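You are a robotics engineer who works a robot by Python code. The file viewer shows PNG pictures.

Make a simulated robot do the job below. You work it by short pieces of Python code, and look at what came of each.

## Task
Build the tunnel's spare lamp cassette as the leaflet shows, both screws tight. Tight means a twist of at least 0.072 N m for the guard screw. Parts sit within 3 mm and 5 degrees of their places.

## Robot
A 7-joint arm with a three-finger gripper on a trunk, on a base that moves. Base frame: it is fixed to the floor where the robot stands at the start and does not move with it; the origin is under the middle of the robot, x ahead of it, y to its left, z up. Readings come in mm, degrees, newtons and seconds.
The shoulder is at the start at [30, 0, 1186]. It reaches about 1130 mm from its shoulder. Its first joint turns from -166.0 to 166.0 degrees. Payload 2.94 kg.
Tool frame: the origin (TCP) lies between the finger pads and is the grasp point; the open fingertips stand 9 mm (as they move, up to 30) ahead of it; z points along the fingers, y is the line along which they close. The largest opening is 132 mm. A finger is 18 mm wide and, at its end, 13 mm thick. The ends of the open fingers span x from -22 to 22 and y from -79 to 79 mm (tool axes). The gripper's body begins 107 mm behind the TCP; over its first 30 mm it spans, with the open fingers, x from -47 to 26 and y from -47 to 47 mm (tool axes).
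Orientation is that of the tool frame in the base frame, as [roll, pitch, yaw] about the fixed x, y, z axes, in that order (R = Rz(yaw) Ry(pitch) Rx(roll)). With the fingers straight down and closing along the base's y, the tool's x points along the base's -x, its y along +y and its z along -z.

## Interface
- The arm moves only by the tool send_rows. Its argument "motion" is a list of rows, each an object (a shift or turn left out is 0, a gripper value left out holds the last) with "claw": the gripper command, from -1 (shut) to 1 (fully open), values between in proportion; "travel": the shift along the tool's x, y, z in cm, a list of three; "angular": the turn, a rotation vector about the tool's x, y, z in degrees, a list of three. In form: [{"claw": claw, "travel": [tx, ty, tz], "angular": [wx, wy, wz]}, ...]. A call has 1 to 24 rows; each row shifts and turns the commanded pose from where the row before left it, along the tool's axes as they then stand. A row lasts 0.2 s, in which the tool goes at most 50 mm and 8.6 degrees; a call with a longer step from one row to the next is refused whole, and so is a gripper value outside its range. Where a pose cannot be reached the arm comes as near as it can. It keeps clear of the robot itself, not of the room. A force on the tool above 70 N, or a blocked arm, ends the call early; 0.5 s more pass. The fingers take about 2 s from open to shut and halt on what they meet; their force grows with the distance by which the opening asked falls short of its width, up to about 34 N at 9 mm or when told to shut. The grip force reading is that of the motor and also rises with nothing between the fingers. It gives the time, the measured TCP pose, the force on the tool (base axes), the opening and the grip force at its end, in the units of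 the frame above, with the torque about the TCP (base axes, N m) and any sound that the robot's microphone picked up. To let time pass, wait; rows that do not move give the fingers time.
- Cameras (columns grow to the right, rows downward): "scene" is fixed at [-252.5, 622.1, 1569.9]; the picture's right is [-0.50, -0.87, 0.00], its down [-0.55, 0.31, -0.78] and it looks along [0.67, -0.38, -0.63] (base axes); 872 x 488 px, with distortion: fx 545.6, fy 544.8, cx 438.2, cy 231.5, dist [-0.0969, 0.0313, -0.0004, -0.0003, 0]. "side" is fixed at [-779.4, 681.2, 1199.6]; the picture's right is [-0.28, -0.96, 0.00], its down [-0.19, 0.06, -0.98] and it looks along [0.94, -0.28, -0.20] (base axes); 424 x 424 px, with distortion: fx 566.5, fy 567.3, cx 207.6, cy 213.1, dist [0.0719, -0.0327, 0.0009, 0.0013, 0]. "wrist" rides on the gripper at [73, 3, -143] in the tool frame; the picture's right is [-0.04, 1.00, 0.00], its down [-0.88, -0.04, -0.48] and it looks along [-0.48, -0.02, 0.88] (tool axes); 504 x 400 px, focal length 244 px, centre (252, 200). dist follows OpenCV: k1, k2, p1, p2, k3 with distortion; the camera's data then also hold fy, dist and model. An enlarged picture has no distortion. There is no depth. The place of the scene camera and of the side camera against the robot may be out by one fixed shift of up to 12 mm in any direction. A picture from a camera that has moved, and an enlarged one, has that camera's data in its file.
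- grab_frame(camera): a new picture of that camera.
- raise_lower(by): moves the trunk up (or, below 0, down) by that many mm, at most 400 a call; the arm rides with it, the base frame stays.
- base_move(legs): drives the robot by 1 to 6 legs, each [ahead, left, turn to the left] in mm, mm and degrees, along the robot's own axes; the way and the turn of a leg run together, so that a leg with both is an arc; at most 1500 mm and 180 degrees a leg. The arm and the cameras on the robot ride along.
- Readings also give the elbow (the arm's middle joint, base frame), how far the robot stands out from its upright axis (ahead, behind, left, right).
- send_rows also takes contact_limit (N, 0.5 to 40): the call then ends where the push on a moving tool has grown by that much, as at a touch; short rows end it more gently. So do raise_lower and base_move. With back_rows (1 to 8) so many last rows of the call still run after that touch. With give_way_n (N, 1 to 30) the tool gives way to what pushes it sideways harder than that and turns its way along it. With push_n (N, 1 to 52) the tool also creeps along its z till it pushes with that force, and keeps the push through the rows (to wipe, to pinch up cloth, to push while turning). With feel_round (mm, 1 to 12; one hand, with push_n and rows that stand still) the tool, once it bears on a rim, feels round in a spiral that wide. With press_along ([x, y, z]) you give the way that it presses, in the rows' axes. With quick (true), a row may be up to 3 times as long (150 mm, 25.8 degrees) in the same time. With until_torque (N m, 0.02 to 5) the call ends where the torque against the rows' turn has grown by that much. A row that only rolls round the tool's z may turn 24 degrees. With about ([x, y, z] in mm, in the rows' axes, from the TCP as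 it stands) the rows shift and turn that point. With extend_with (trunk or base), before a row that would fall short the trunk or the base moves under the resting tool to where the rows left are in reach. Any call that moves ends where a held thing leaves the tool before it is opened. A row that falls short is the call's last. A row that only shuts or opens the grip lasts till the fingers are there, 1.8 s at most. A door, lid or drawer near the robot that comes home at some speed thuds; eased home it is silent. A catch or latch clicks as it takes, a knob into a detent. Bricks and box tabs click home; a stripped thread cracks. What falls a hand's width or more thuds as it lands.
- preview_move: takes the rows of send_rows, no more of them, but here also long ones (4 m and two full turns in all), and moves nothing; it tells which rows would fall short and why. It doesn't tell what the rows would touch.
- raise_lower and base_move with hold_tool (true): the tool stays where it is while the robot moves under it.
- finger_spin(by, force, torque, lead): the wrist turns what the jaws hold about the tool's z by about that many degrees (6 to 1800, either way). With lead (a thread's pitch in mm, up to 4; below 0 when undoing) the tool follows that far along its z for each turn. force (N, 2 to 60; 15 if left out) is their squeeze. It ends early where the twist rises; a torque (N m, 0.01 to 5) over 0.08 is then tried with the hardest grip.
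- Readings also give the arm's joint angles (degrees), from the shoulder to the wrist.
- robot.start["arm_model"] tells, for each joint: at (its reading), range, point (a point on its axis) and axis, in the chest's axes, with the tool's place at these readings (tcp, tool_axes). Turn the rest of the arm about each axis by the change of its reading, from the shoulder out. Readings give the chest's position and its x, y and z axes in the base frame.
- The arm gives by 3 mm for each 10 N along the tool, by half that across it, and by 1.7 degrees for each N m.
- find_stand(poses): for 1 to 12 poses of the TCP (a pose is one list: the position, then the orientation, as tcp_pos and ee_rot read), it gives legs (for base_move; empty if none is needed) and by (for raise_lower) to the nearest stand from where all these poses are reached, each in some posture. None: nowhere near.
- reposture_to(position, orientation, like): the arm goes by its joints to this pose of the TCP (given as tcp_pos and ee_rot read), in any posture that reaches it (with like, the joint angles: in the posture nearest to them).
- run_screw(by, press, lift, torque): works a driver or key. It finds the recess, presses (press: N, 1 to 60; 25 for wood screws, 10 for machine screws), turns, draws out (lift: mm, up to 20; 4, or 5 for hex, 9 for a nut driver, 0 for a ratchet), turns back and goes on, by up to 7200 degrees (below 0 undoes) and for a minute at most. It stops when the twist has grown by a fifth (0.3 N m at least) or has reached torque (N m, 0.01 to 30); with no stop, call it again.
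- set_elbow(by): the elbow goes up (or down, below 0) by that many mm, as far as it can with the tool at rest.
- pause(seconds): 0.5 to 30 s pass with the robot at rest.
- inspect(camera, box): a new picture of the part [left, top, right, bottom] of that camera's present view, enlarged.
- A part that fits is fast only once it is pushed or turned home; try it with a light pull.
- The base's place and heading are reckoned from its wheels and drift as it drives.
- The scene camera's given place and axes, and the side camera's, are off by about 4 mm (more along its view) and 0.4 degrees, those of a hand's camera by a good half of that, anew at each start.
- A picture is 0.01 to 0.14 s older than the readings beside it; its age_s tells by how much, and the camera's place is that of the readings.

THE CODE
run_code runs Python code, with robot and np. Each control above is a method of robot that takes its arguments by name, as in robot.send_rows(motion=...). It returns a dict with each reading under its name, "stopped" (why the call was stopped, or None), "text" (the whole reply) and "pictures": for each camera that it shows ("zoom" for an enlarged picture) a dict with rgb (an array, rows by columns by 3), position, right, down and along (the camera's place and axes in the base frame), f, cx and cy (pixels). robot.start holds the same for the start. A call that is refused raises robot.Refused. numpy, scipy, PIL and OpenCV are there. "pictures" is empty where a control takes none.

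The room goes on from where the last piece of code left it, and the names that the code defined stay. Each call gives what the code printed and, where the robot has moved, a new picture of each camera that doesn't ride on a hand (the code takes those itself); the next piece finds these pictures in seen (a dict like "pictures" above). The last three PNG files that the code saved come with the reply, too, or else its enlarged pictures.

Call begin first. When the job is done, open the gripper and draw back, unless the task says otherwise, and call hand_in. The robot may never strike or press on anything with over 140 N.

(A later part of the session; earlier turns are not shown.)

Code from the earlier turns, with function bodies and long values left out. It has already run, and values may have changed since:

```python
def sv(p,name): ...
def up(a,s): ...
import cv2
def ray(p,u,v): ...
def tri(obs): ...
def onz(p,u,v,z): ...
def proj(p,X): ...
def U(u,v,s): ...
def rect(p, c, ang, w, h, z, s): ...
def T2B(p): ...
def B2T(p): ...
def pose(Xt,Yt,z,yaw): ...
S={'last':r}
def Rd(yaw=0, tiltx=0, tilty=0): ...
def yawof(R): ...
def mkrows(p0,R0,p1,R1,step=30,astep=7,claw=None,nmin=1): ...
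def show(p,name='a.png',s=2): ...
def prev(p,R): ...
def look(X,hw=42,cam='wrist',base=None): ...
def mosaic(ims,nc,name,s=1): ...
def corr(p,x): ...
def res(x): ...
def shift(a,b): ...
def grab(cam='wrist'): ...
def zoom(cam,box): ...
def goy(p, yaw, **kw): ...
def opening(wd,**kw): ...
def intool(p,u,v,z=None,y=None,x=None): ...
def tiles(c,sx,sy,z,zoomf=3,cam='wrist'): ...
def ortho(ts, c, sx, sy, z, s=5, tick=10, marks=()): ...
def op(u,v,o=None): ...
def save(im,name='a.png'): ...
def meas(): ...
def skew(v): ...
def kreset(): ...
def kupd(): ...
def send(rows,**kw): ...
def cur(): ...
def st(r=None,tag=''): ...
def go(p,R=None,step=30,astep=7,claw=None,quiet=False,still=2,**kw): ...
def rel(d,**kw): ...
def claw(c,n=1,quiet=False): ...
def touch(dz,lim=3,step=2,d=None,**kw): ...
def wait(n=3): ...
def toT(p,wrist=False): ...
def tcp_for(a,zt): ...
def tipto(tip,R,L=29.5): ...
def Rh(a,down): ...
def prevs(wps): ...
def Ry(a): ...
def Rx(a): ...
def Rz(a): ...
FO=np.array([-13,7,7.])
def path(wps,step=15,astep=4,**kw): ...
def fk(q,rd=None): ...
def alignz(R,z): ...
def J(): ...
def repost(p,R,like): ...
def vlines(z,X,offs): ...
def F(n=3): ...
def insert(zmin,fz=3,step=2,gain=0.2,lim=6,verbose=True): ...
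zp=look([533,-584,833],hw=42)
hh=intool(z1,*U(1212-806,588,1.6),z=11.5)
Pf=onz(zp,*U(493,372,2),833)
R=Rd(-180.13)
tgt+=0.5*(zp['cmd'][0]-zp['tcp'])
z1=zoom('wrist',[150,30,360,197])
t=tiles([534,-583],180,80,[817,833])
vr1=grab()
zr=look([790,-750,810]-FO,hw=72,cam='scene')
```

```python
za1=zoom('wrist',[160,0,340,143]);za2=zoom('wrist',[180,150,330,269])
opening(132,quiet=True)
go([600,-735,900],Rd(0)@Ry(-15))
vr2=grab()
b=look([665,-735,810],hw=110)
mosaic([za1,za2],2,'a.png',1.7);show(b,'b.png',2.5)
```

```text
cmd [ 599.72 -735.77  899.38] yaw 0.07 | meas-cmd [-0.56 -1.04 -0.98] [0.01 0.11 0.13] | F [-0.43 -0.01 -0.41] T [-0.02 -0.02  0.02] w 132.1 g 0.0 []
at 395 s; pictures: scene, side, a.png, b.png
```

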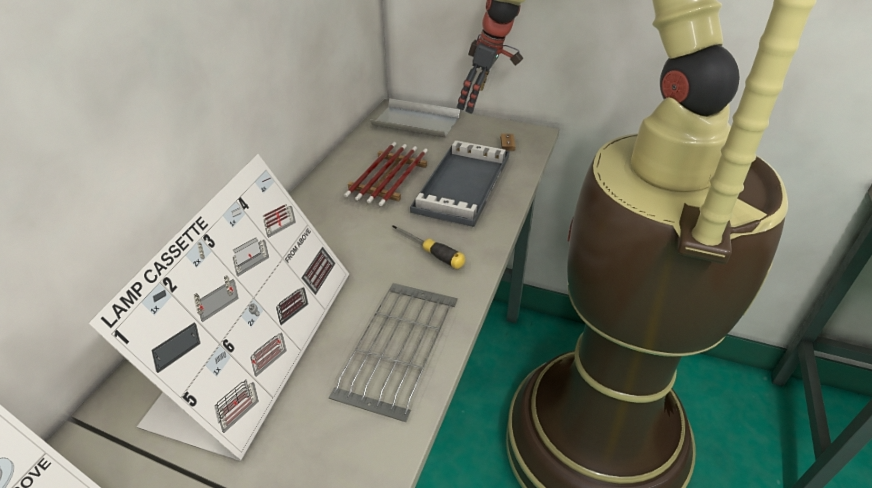

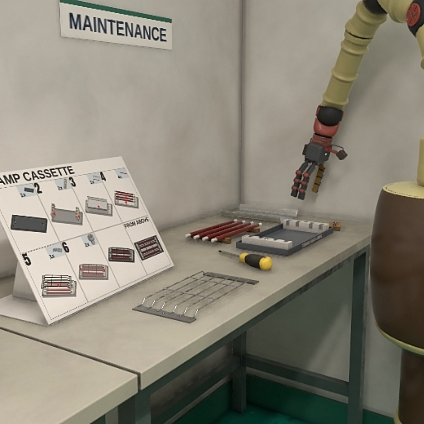

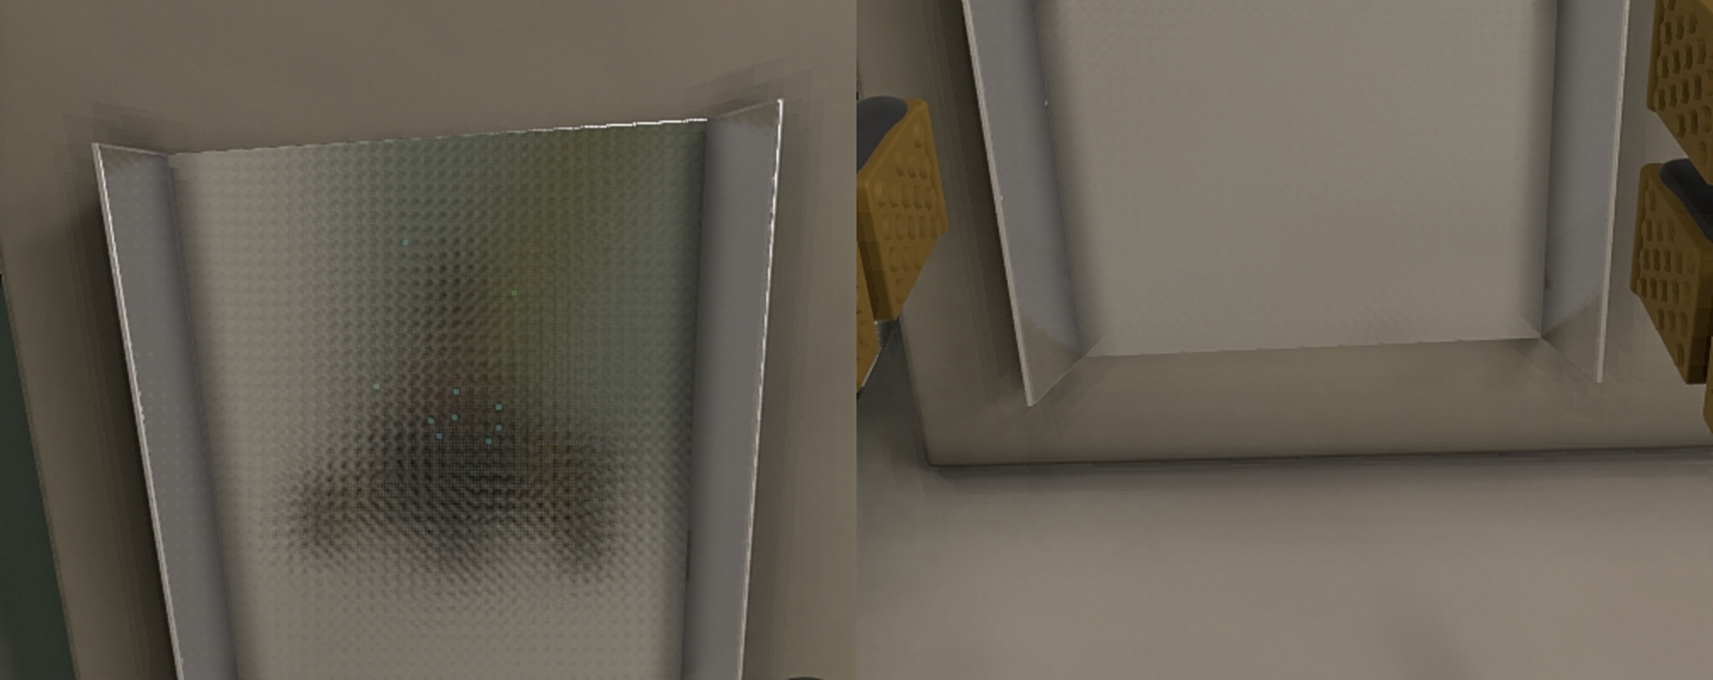

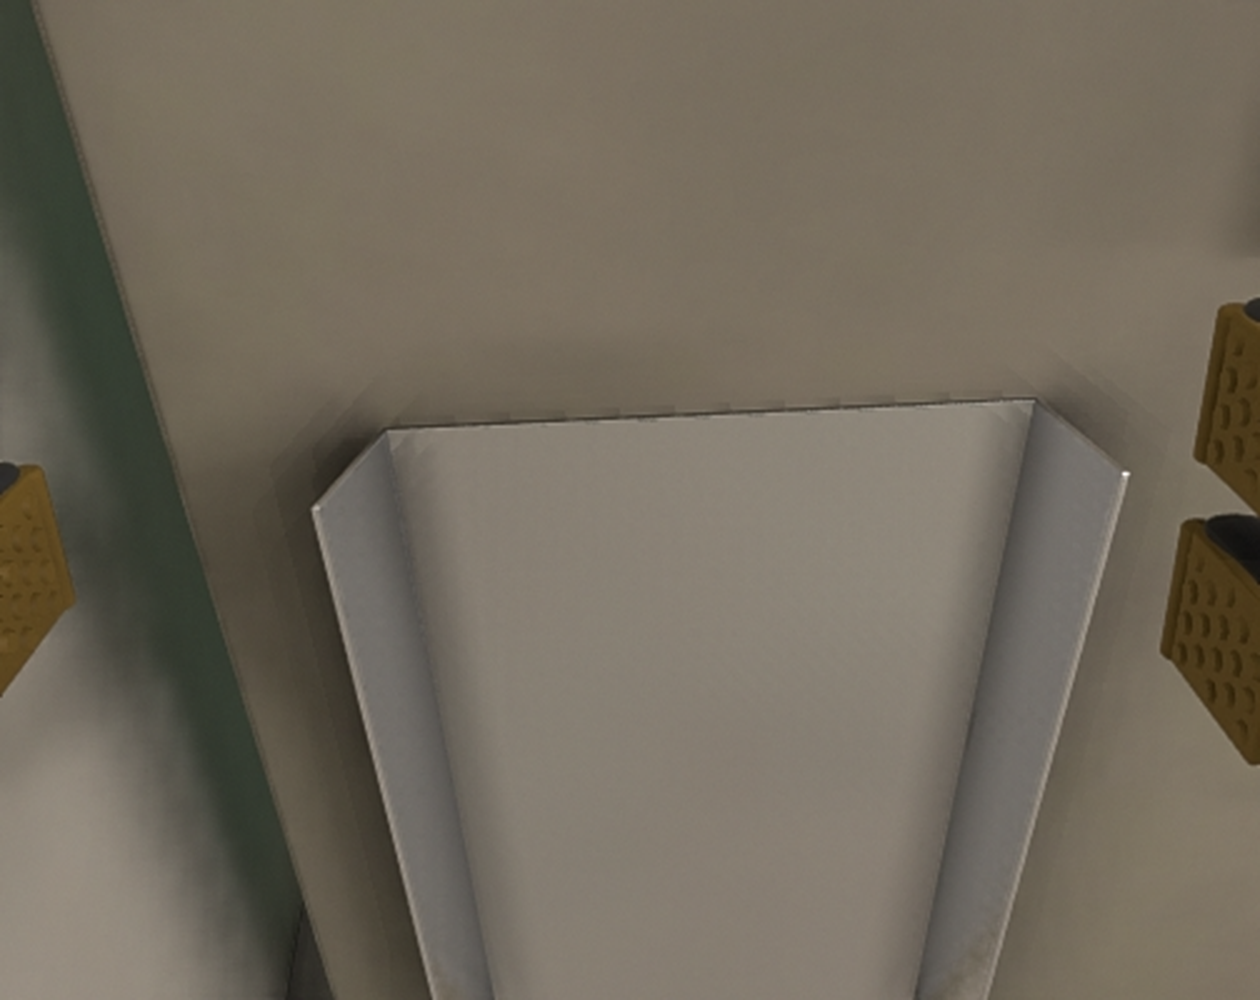

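```python
for nm,a,c in [('Rtop',(96,145),(316,510)),('Rbot',(168,155),(388,431)),('Lbot',(707,120),(1034,400)),('Ltop',(780,101),(1126,474))]:
    print(nm,*tri([(za1,*U(*a,1.7)),(b,*U(*c,2.5))]), onz(za1,*U(*a,1.7),801))
for nm,a,z in [('Rtop',(1031,405),826),('Rbot',(1087,356),801),('Lbot',(1542,338),801),('Ltop',(1599,381),826),('corner',(931,465),800)]:
    print(nm,onz(za2,*U(a[0]-857,a[1],1.7),z))
print(onz(b,*U(150,400,2.5),800))
```

```text
Rtop [ 653.16 -791.9   824.  ] [0.19, 0.19] [ 650.35 -797.35  801.  ]
Rbot [ 653.05 -781.26  801.1 ] [0.13, 0.13] [ 653.05 -781.15  801.  ]
Lbot [ 652.45 -657.94  800.27] [0.14, 0.14] [ 652.5  -657.94  801.  ]
Ltop [ 652.59 -647.16  823.38] [0.06, 0.06] [ 649.79 -641.77  801.  ]
Rtop [ 881.99 -790.23  826.  ]
Rbot [ 883.15 -779.11  801.  ]
Lbot [ 882.88 -656.83  801.  ]
Ltop [ 881.04 -646.8   826.  ]
corner [ 917.81 -827.52  800.  ]
[ 644.46 -825.48  800.  ]
at 395 s; pictures: none, as the robot has not moved
```

```python
opening(40,quiet=True)
path([([560,-500,920],Rd(0)),([534,-323,880],Rd(0))],step=30,astep=7)
for dep in (2,4,7,10):
    go([534,-323,832.7-dep+29.3],Rd(0),quiet=True,contact_limit=4)
    for wd in (22,0):
        opening(wd,n=2,quiet=True); f=F(5)
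        print(dep,wd,'w',S['last']['gripper_width'],'g',S['last']['grasp_force'],'F',f,'T',B2T(S['last']['wrist_torque']),meas()[0])
    opening(34,quiet=True)
rel([0,0,40])
```

```text
cmd [ 534.8  -323.53  881.02] yaw -0.10 | meas-cmd [ 0.35 -0.46  0.38] [ 0.01  0.06 -0.1 ] | F [-0.07  0.15 -0.06] T [0.01 0.02 0.04] w 40.1 g 0.1 []
2 22 w 22.1 g 0.1 F [-1.19 -0.79  3.87] T [-0.07 -0.04  0.  ] [ 534.21 -322.15  861.6 ]
2 0 w 0.1 g 26.9 F [ 0.29 -0.05 -0.08] T [ 0.01  0.02 -0.01] [ 535.17 -321.78  860.6 ]
4 22 w 25.9 g 13.4 F [-0.41 -0.39  0.53] T [ 0.02 -0.02 -0.03] [ 533.74 -322.55  857.7 ]
4 0 w 25.9 g 33.3 F [-0.37 -1.   -0.08] T [-0.01 -0.04 -0.04] [ 533.73 -322.4   857.7 ]
7 22 w 25.9 g 13.6 F [-0.28  0.17  0.21] T [ 0.02 -0.11  0.02] [ 533.96 -323.38  855.2 ]
7 0 w 25.9 g 33.1 F [ 0.12 -0.15 -0.11] T [-0.01 -0.02 -0.01] [ 533.99 -322.88  855.2 ]
10 22 w 26.0 g 14.1 F [-0.33  0.21  0.27] T [ 0.    0.06 -0.03] [ 533.64 -323.76  853.2 ]
10 0 w 26.0 g 33.3 F [-1.53  0.6   0.05] T [-0.03 -0.02  0.01] [ 533.67 -324.18  853.3 ]
 cmd [ 533.72 -323.63  892.61] yaw -0.03 | meas-cmd [-0.65 -0.97 -1.01] [ 0.    0.15 -0.07] | F [-0.05  0.12  0.48] T [ 0.   -0.01 -0.01] w 33.6 g 0.0 []
at 431 s; pictures: scene, side
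```

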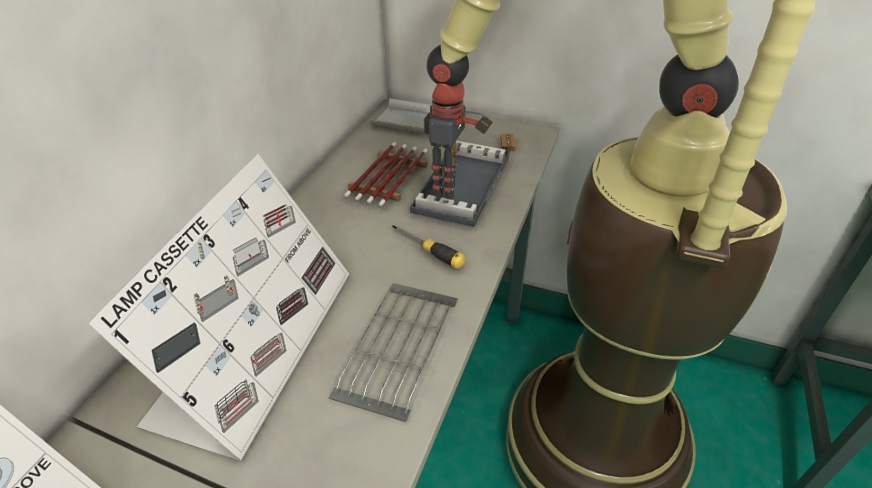

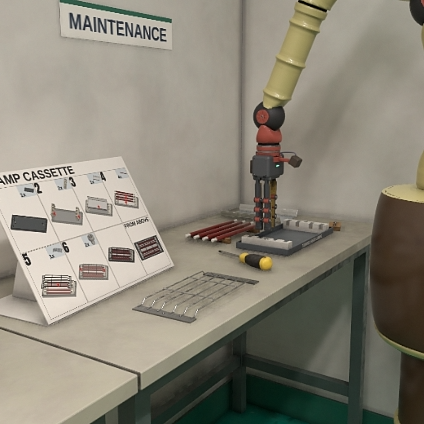

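```python
opening(14,quiet=True)
Rr=Rd(0.3)@Rx(24.5);top=np.array([768,-647.0,823.6]);zd=Rr[:,2]
wps=[([640,-560,920],Rd(0)),(tipto(top-zd*25,Rr,27.5),Rr)]
prevs(wps+[(tipto(top+zd*17,Rr,27.5),Rr)]);path(wps,step=30,astep=7);print(J())
go(tipto(top-zd*4,Rr,27.5),Rr,contact_limit=3)
z=zoom('wrist',[150,0,360,167]);im=z['rgb'].copy()
for X in np.arange(700,800,10):
    u,v=proj(z,[X,-647.0,823.6]);cv2.circle(im,(int(u),int(v)),1,(255,0,0),-1)
show(im,'a.png',2);show(grab(),'b.png')
```

```text
every row is in reach
 cmd [ 766.9  -624.57  871.24] yaw 0.23 | meas-cmd [-0.43  0.49 -0.64] [-0.15 -0.13 -0.12] | F [0.05 0.01 0.11] T [0.   0.   0.02] w 13.7 g 0.2 []
[ 14.   47.   20.8  67.8 -35.8  43.3  11.9]
 cmd [ 767.68 -633.62  852.07] yaw 0.26 | meas-cmd [-0.75  1.06 -0.57] [-0.02 -0.1  -0.26] | F [-0.29 -0.33  0.14] T [-0.01 -0.02 -0.03] w 13.7 g 0.1 []
at 439 s; pictures: scene, side, a.png, b.png
```

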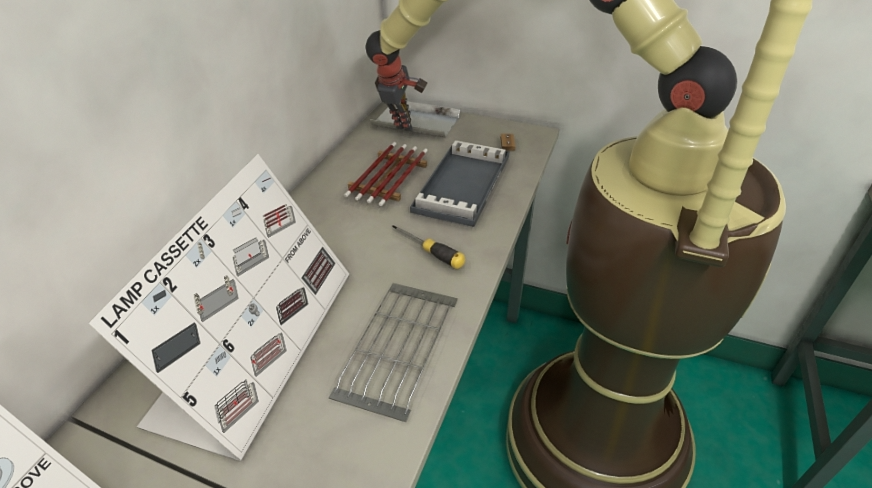

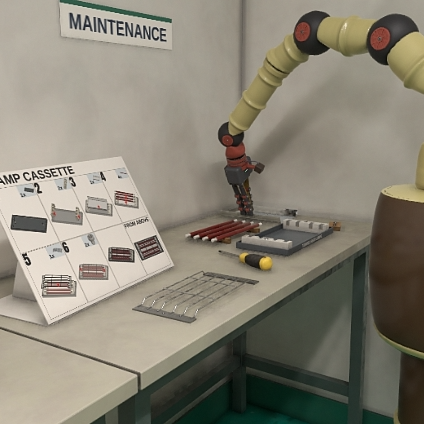

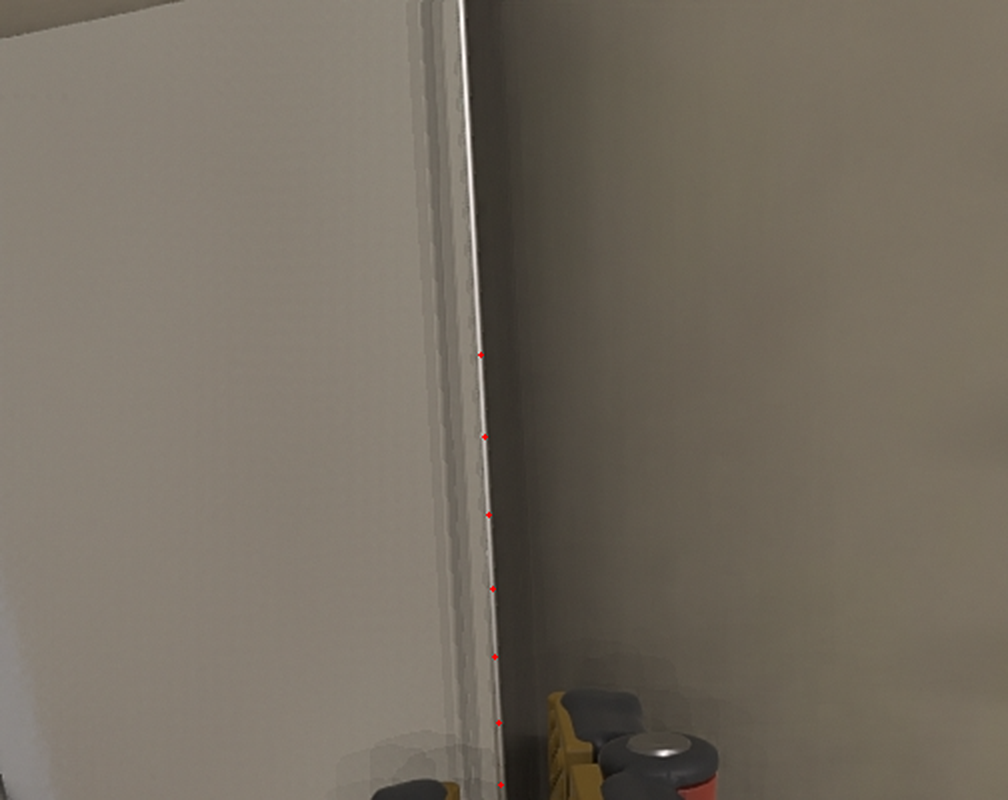

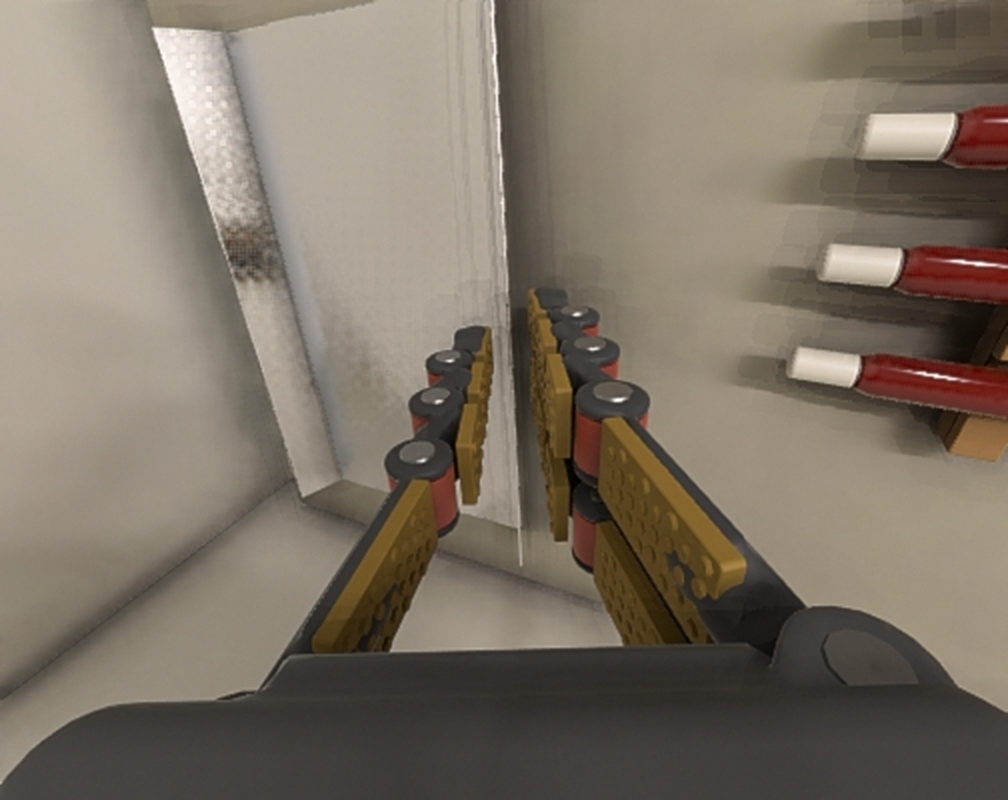

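```python
touch(22,lim=3,step=1.5,d=zd)
send([{'claw':7/66-1},{},{}]);st()
claw(-1,n=2)
wr0=grab();ims=[look([768,-719,810]-FO,hw=50,cam='side')]
rel([0,0,6],step=1.5);ims.append(look([768,-719,810]-FO,hw=50,cam='side'));wr1=grab()
wait(10);ims.append(look([768,-719,810]-FO,hw=50,cam='side'));wr2=grab()
mosaic(ims,3,'a.png',1.3);mosaic([wr0,wr1,wr2],3,'b.png',1.1)
```

```text
cmd [ 768.08 -642.68  832.07] yaw 0.25 | meas-cmd [1.27 0.25 0.03] [-0.02 -0.07 -0.16] | F [-0.02  0.28  1.4 ] T [ 0.03  0.07 -0.04] w 13.7 g 0.1 []
 cmd [ 767.89 -642.81  831.92] yaw 0.26 | meas-cmd [-0.8  -0.6  -0.62] [0.07 0.02 0.13] | F [-0.06  0.05  0.87] T [0.03 0.   0.01] w 7.0 g 0.0 []
 cmd [ 767.73 -642.92  831.76] yaw 0.28 | meas-cmd [-0.77 -0.64 -0.76] [0.15 0.1  0.13] | F [-0.03  0.05  0.22] T [0.01 0.02 0.04] w 0.7 g 29.2 []
 cmd [ 768.08 -642.75  837.72] yaw 0.29 | meas-cmd [ 1.92  0.94 -0.22] [-0.04  0.09  0.01] | F [-0.02 -0.14 -0.81] T [0.06 0.02 0.  ] w 0.7 g 29.8 []
 cmd [ 768.39 -642.63  837.7 ] yaw 0.30 | meas-cmd [ 1.77  0.69 -0.1 ] [-0.04 -0.    0.01] | F [ 0.06 -0.04 -1.06] T [ 0.07 -0.01  0.  ] w 0.7 g 29.1 []
at 449 s; pictures: scene, side, a.png, b.png
```

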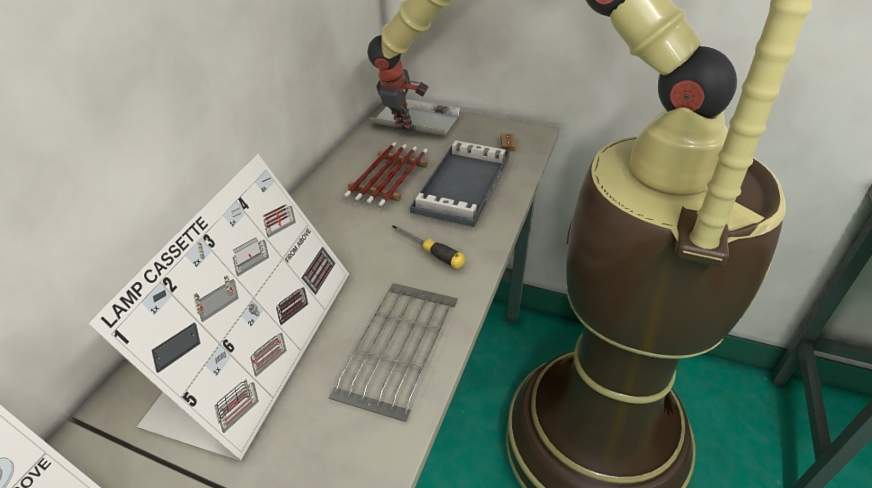

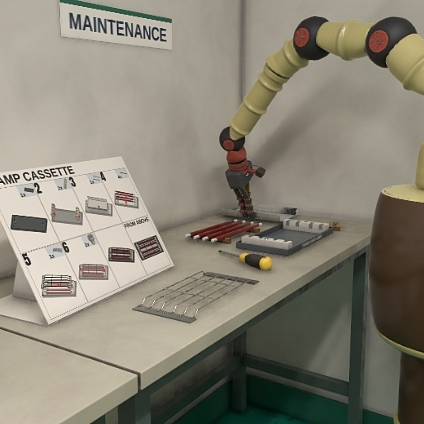

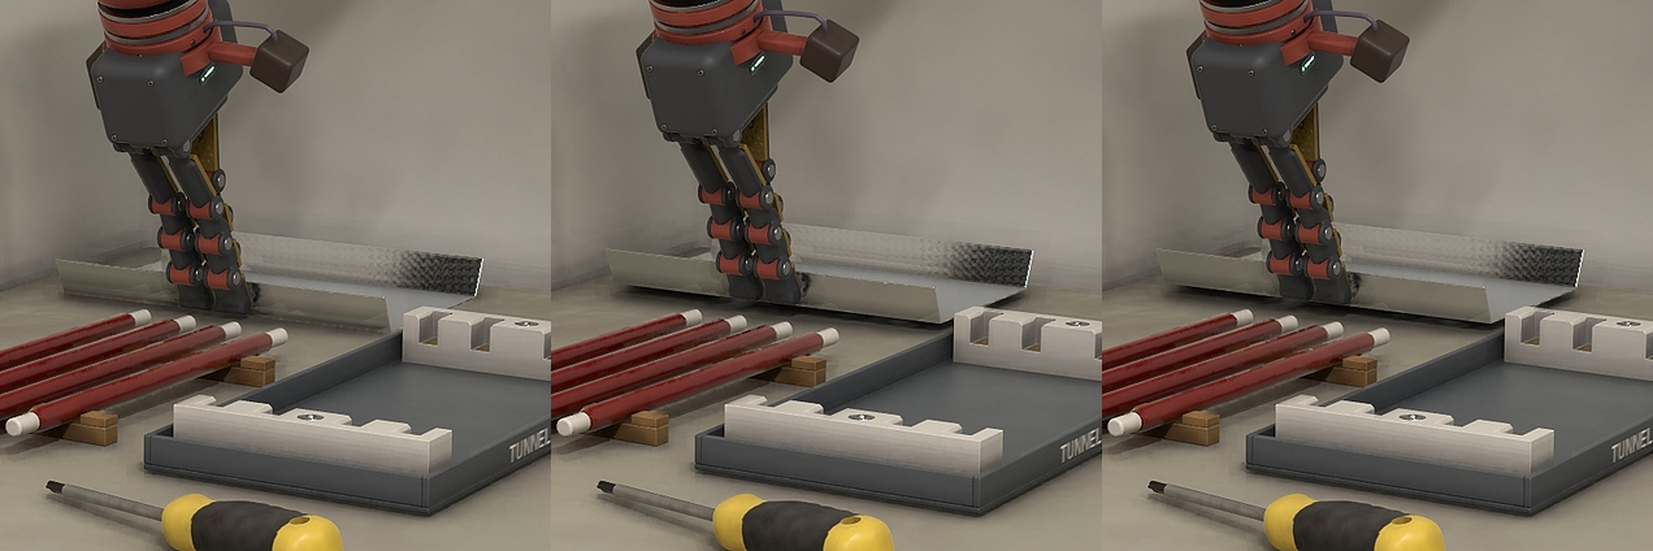

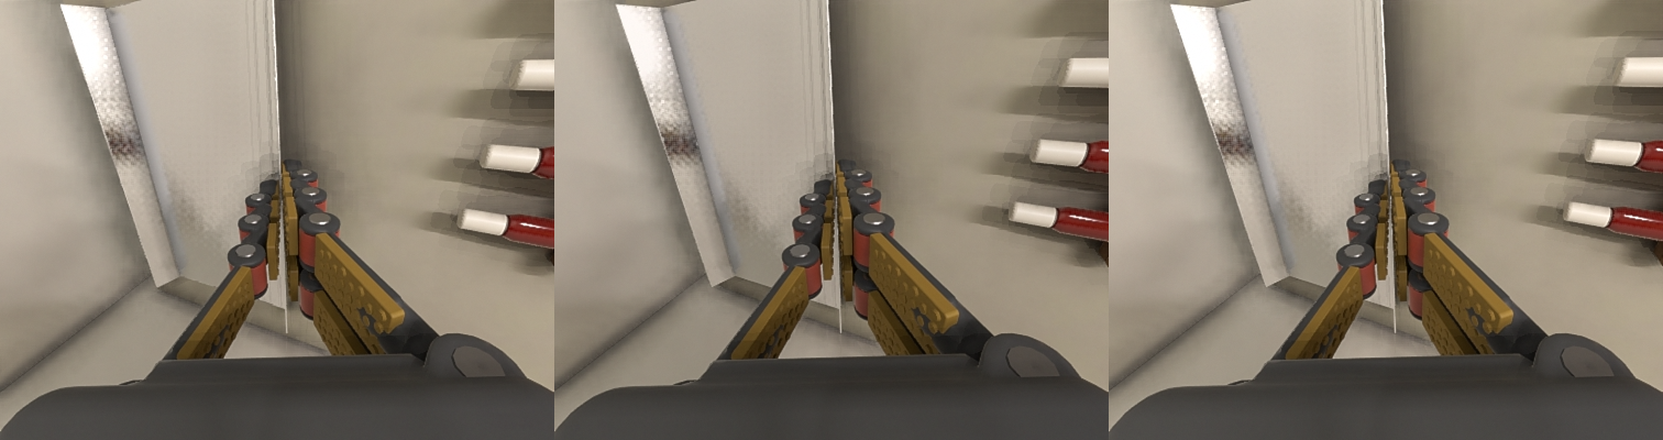

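```python
pg,Rg_=wr0['tcp'],wr0['cmd'][1]; print(pg,wr0['cmd'][0])
pg=(pg+wr0['cmd'][0])/2
O0=np.array([768,-718.7,800.]);Ro0=Rz(0.4)
def objpose(c,Ro): 
    D=Ro@Ro0.T; return np.array(c,float)+D@(pg-O0),D@Rg_
wps=[objpose([768,-715,848],Rz(0.4)),objpose([620,-690,848],Rz(0)),objpose([550,-600,848],Rz(-45)),objpose([534,-500,848],Rz(-90)),objpose([534,-453,842],Rz(-90.2))]
prevs(wps+[objpose([534,-453,805],Rz(-90.2))])
path(wps,step=15,astep=4);print(J())
w=grab();show(w,'a.png',2)
show(look([534,-453,830]-FO,hw=72,cam='scene'),'b.png',1.6)
```

```text
[ 767.26 -643.3   831.51] [ 767.73 -642.92  831.76]
every row is in reach
 cmd [ 609.5  -452.98  872.92] yaw -90.41 | meas-cmd [-0.01  0.43 -1.02] [-0.18 -0.05 -0.15] | F [-0.06  0.04 -1.09] T [-0.01 -0.07 -0.02] w 0.7 g 29.8 []
[ 9.9 37.7 28.5 75.2 -4.8 62.5 83.3]
at 460 s; pictures: scene, side, a.png, b.png
```

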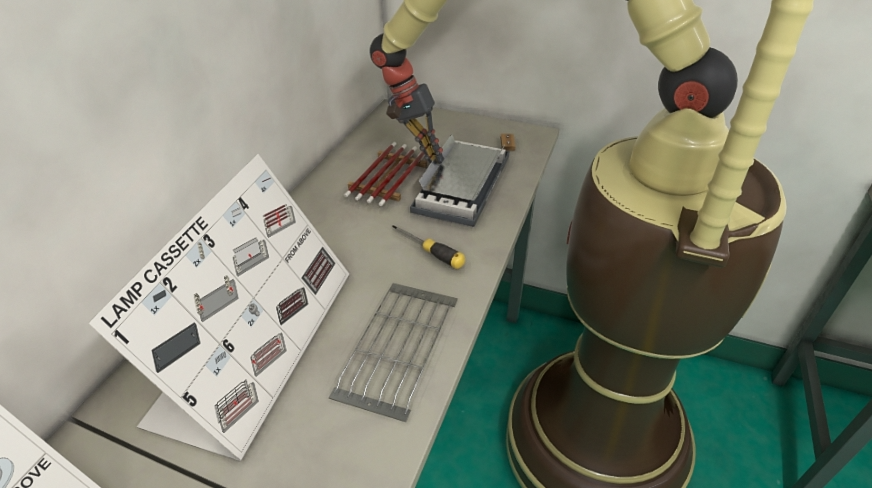

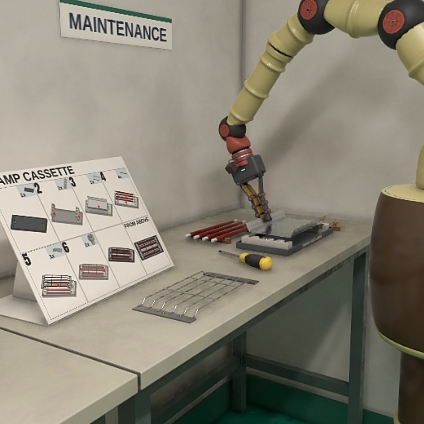

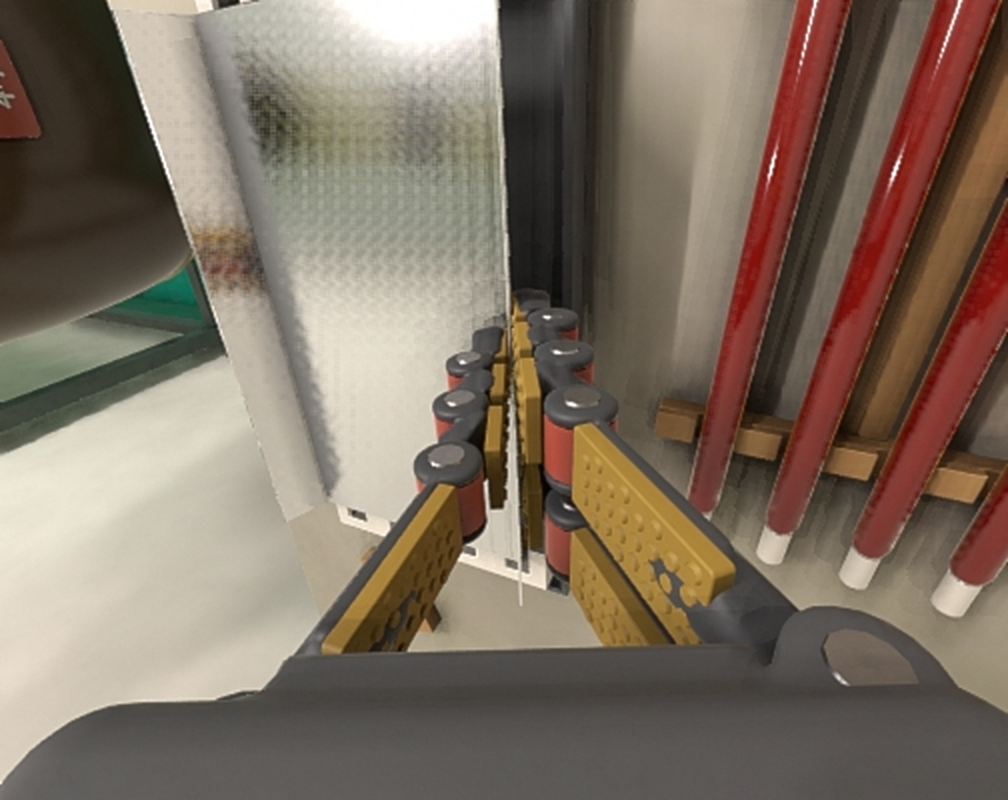

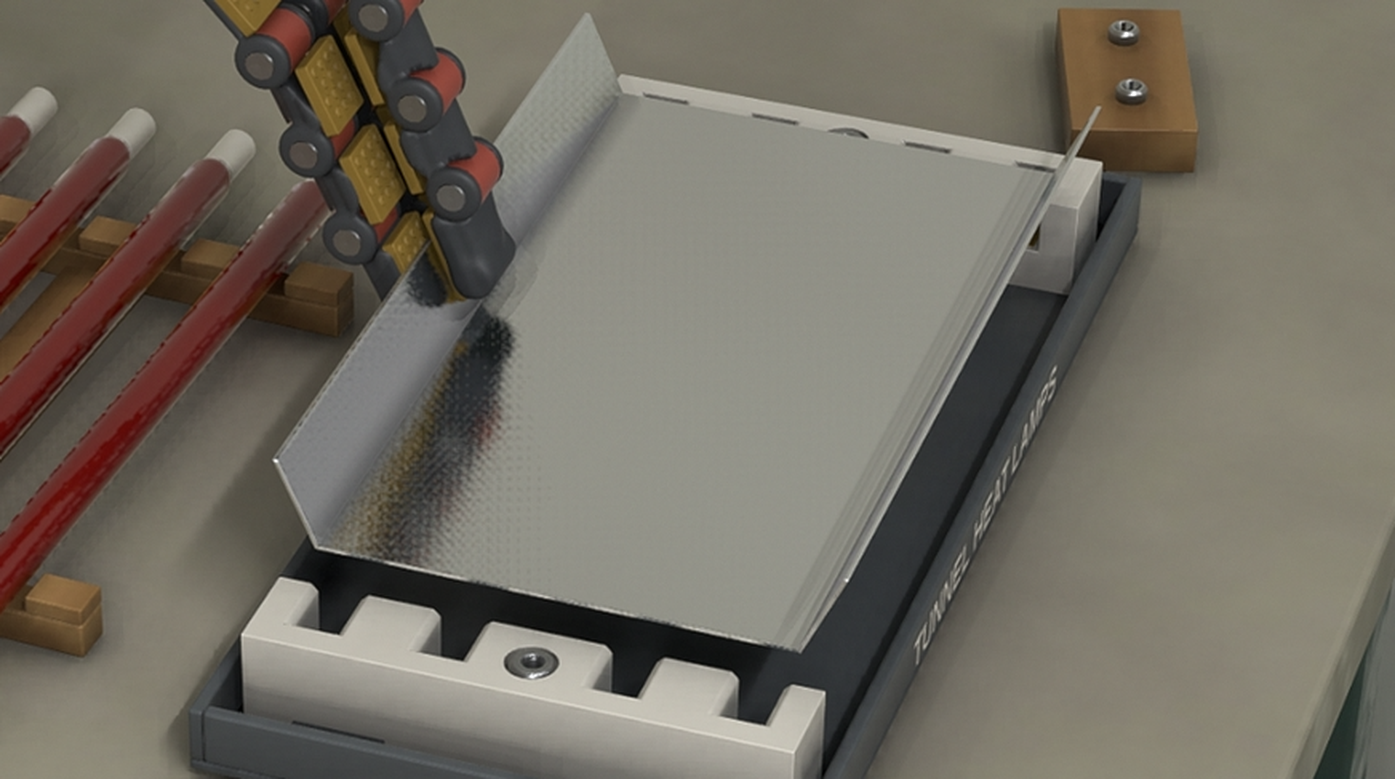

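```python
p,R=objpose([534,-453,835.5],Rz(-90.2)); go(p,R,contact_limit=2.5)
ts=tiles(np.array([534,-453])-FO[:2],200,330,833-FO[2],zoomf=6,cam='scene')
save(ortho(ts,np.array([534,-453])-FO[:2],180,330,833-FO[2],s=4.5,tick=0),'a.png')
show(look([534,-340,830]-FO,hw=35,cam='side'),'b.png',2)
show(zoom('wrist',[90,0,280,150]),'c.png',2)
```

```text
cmd [ 609.41 -453.38  866.99] yaw -90.35 | meas-cmd [-0.8  -0.39 -0.49] [-0.26 -0.05 -0.16] | F [ 0.34 -0.31 -1.52] T [-0.02 -0.09 -0.04] w 0.7 g 29.2 []
at 461 s; pictures: scene, side, a.png, b.png, c.png
```

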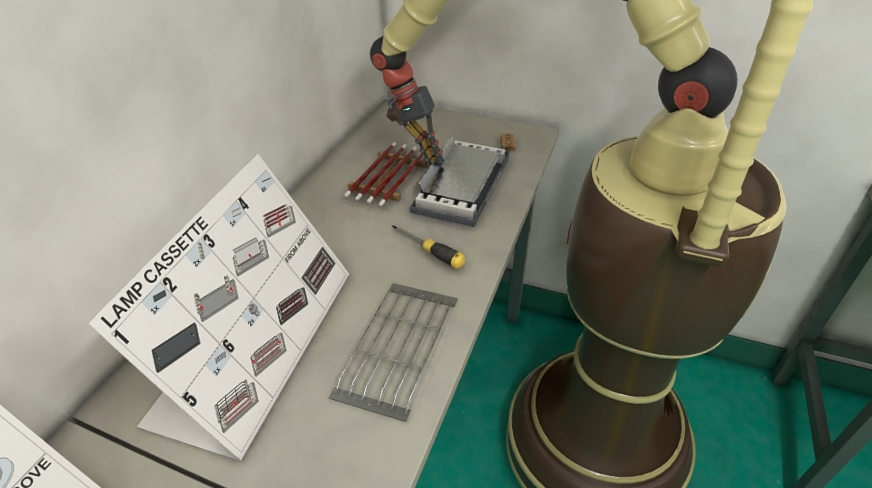

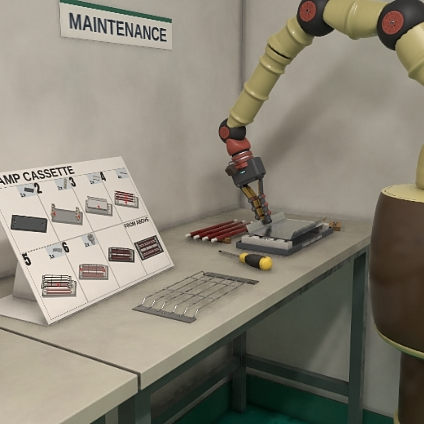

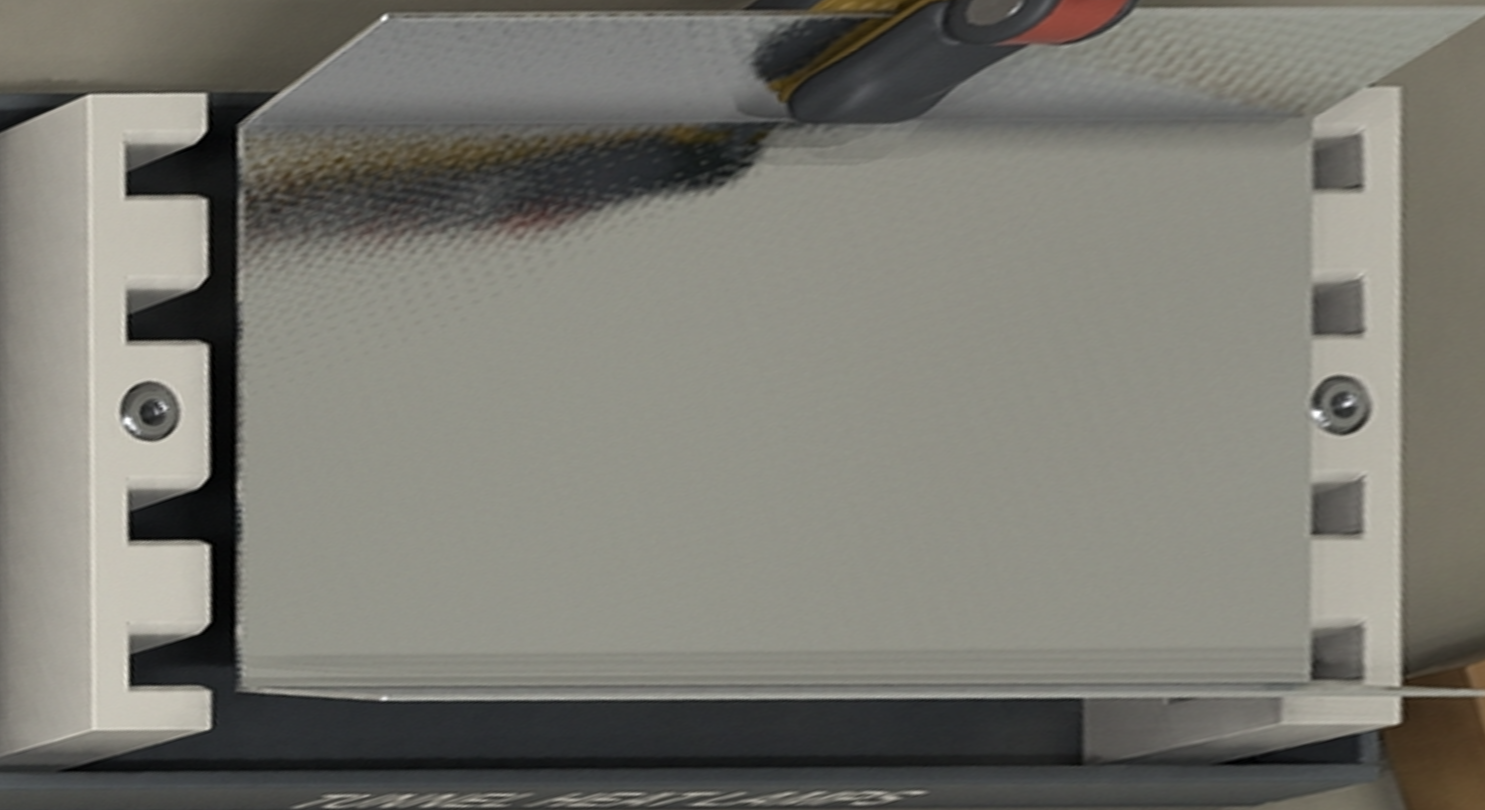

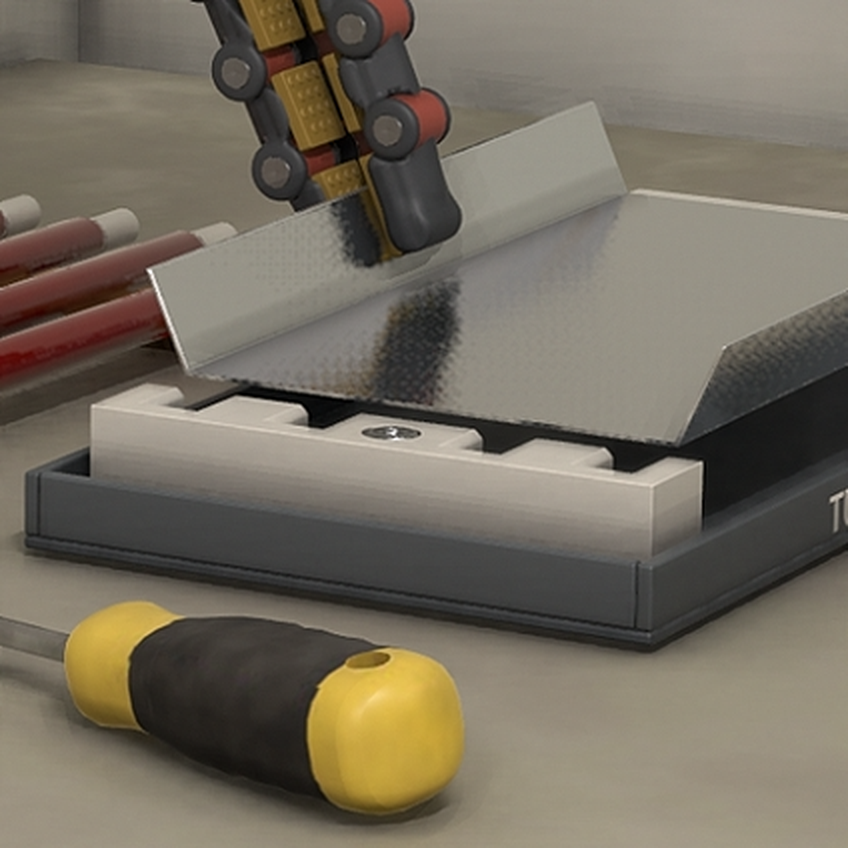

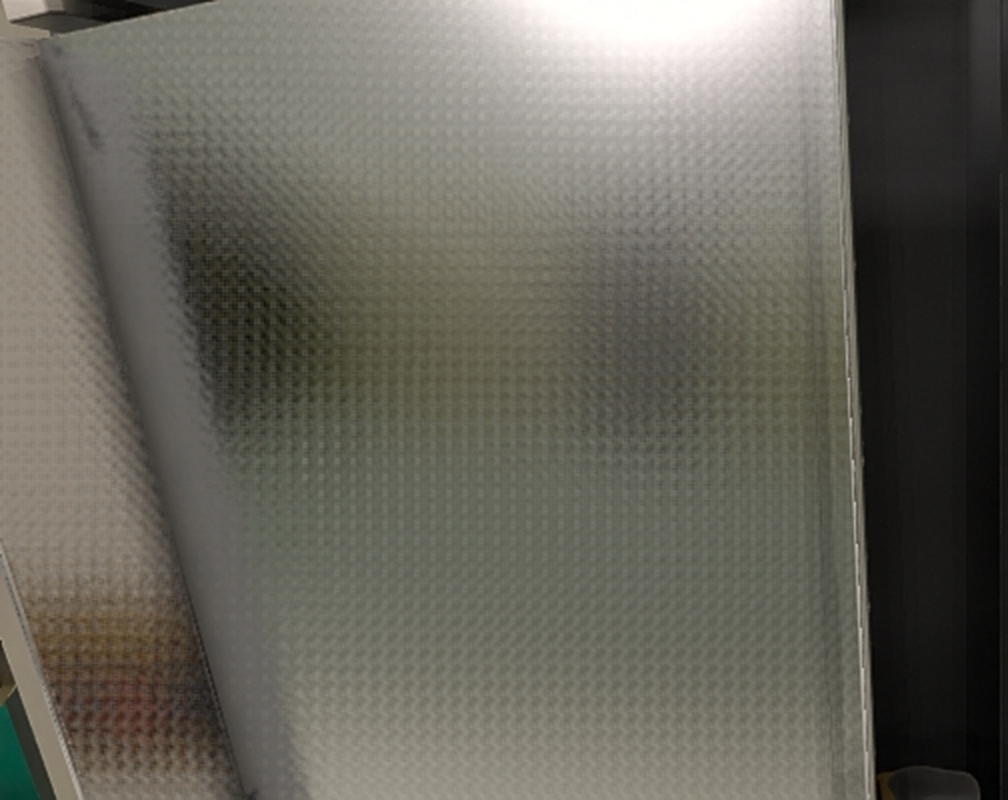

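```python
rel([0,0.9,0],quiet=True)
touch(9,lim=2.2,step=0.7); wait(4)
ts=tiles(np.array([534,-453])-FO[:2],200,330,833-FO[2],zoomf=6,cam='scene')
save(ortho(ts,np.array([534,-453])-FO[:2],180,330,833-FO[2],s=4.5,tick=0),'a.png')
```

```text
cmd [ 609.47 -452.75  857.98] yaw -90.41 | meas-cmd [-0.15 -0.18  0.82] [-0.21 -0.04 -0.13] | F [-0.1   0.35 -0.5 ] T [ 0.01 -0.08 -0.02] w 0.7 g 30.1 []
 cmd [ 609.46 -452.79  858.12] yaw -90.43 | meas-cmd [-0.07 -0.2   0.88] [-0.19 -0.04 -0.12] | F [-0.07 -0.2  -1.31] T [ 0.   -0.09  0.  ] w 0.7 g 29.3 []
at 466 s; pictures: scene, side, a.png
```

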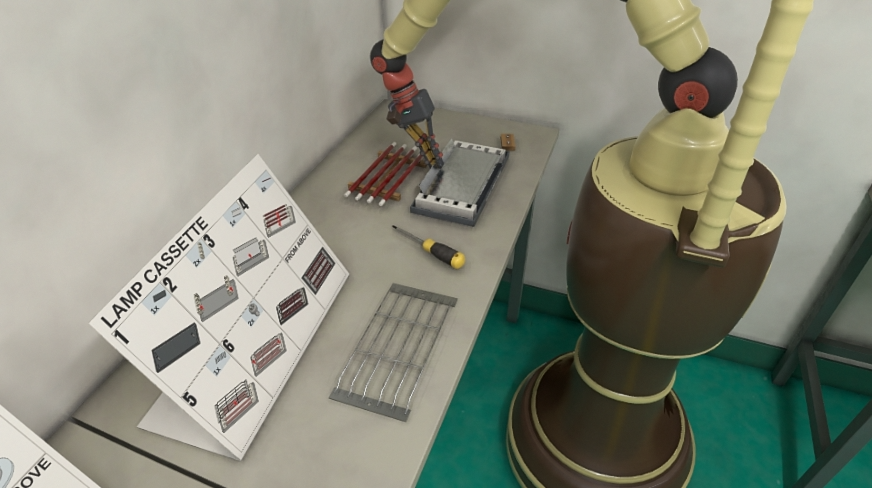

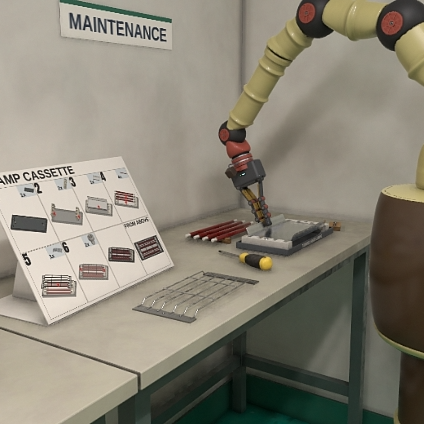

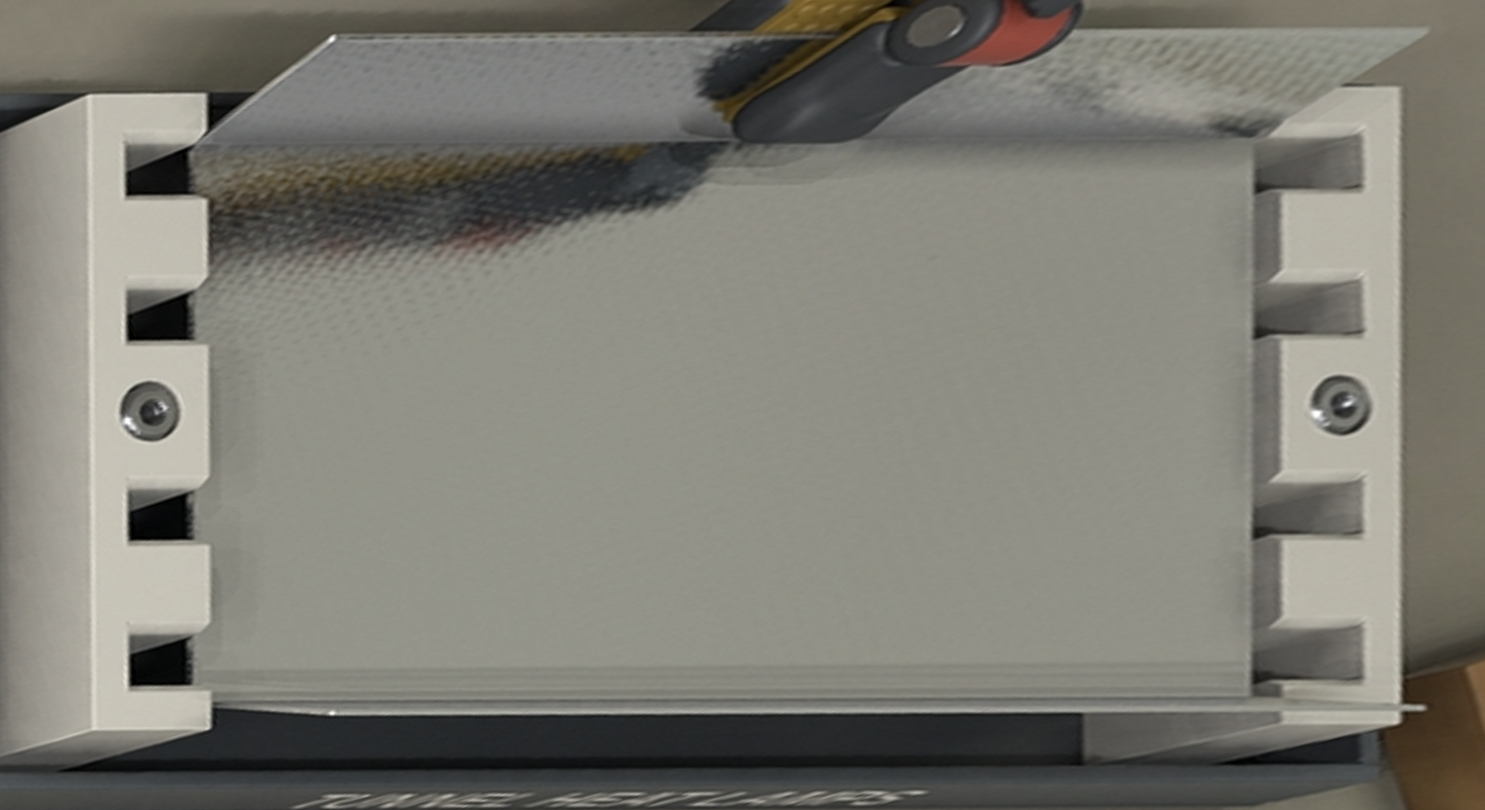

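```python
def refl(zf,th,dx=0):
    Rt=Ry(-th);c=np.array([534-61.5+dx,-452.4,zf])+Rt@np.array([61.5,0,0]);return objpose(c,Rt@Rz(-90.2))
p,R=refl(812,6.5);go(p,R,step=3,astep=1.5,contact_limit=3)
touch(12,lim=2.0,step=0.6);wait(4)
print(refl(804.7,6.5)[0])
show(look([560,-400,830]-FO,hw=40,cam='side'),'b.png',2)
show(look([534,-453,830]-FO,hw=72,cam='scene'),'a.png',1.6)
```

```text
cmd [ 605.18 -452.55  859.17] yaw -90.32 | meas-cmd [0.34 0.85 1.33] [ 0.05  0.04 -0.07] | F [ 0.35  0.02 -1.14] T [ 0.01 -0.07  0.02] w 0.7 g 29.2 []
 cmd [ 605.07 -452.57  847.31] yaw -90.32 | meas-cmd [-0.67 -0.15  0.89] [-0.05  0.3  -0.06] | F [0.84 1.   0.6 ] T [0.11 0.07 0.  ] w 0.7 g 29.4 []
 cmd [ 604.99 -452.59  847.41] yaw -90.31 | meas-cmd [-0.45 -0.12  0.59] [0.14 0.27 0.03] | F [ 0.03 -0.2  -0.08] T [ 0.11  0.07 -0.02] w 0.7 g 29.5 []
[ 605.13 -452.69  851.65]
at 472 s; pictures: scene, side, b.png, a.png
```

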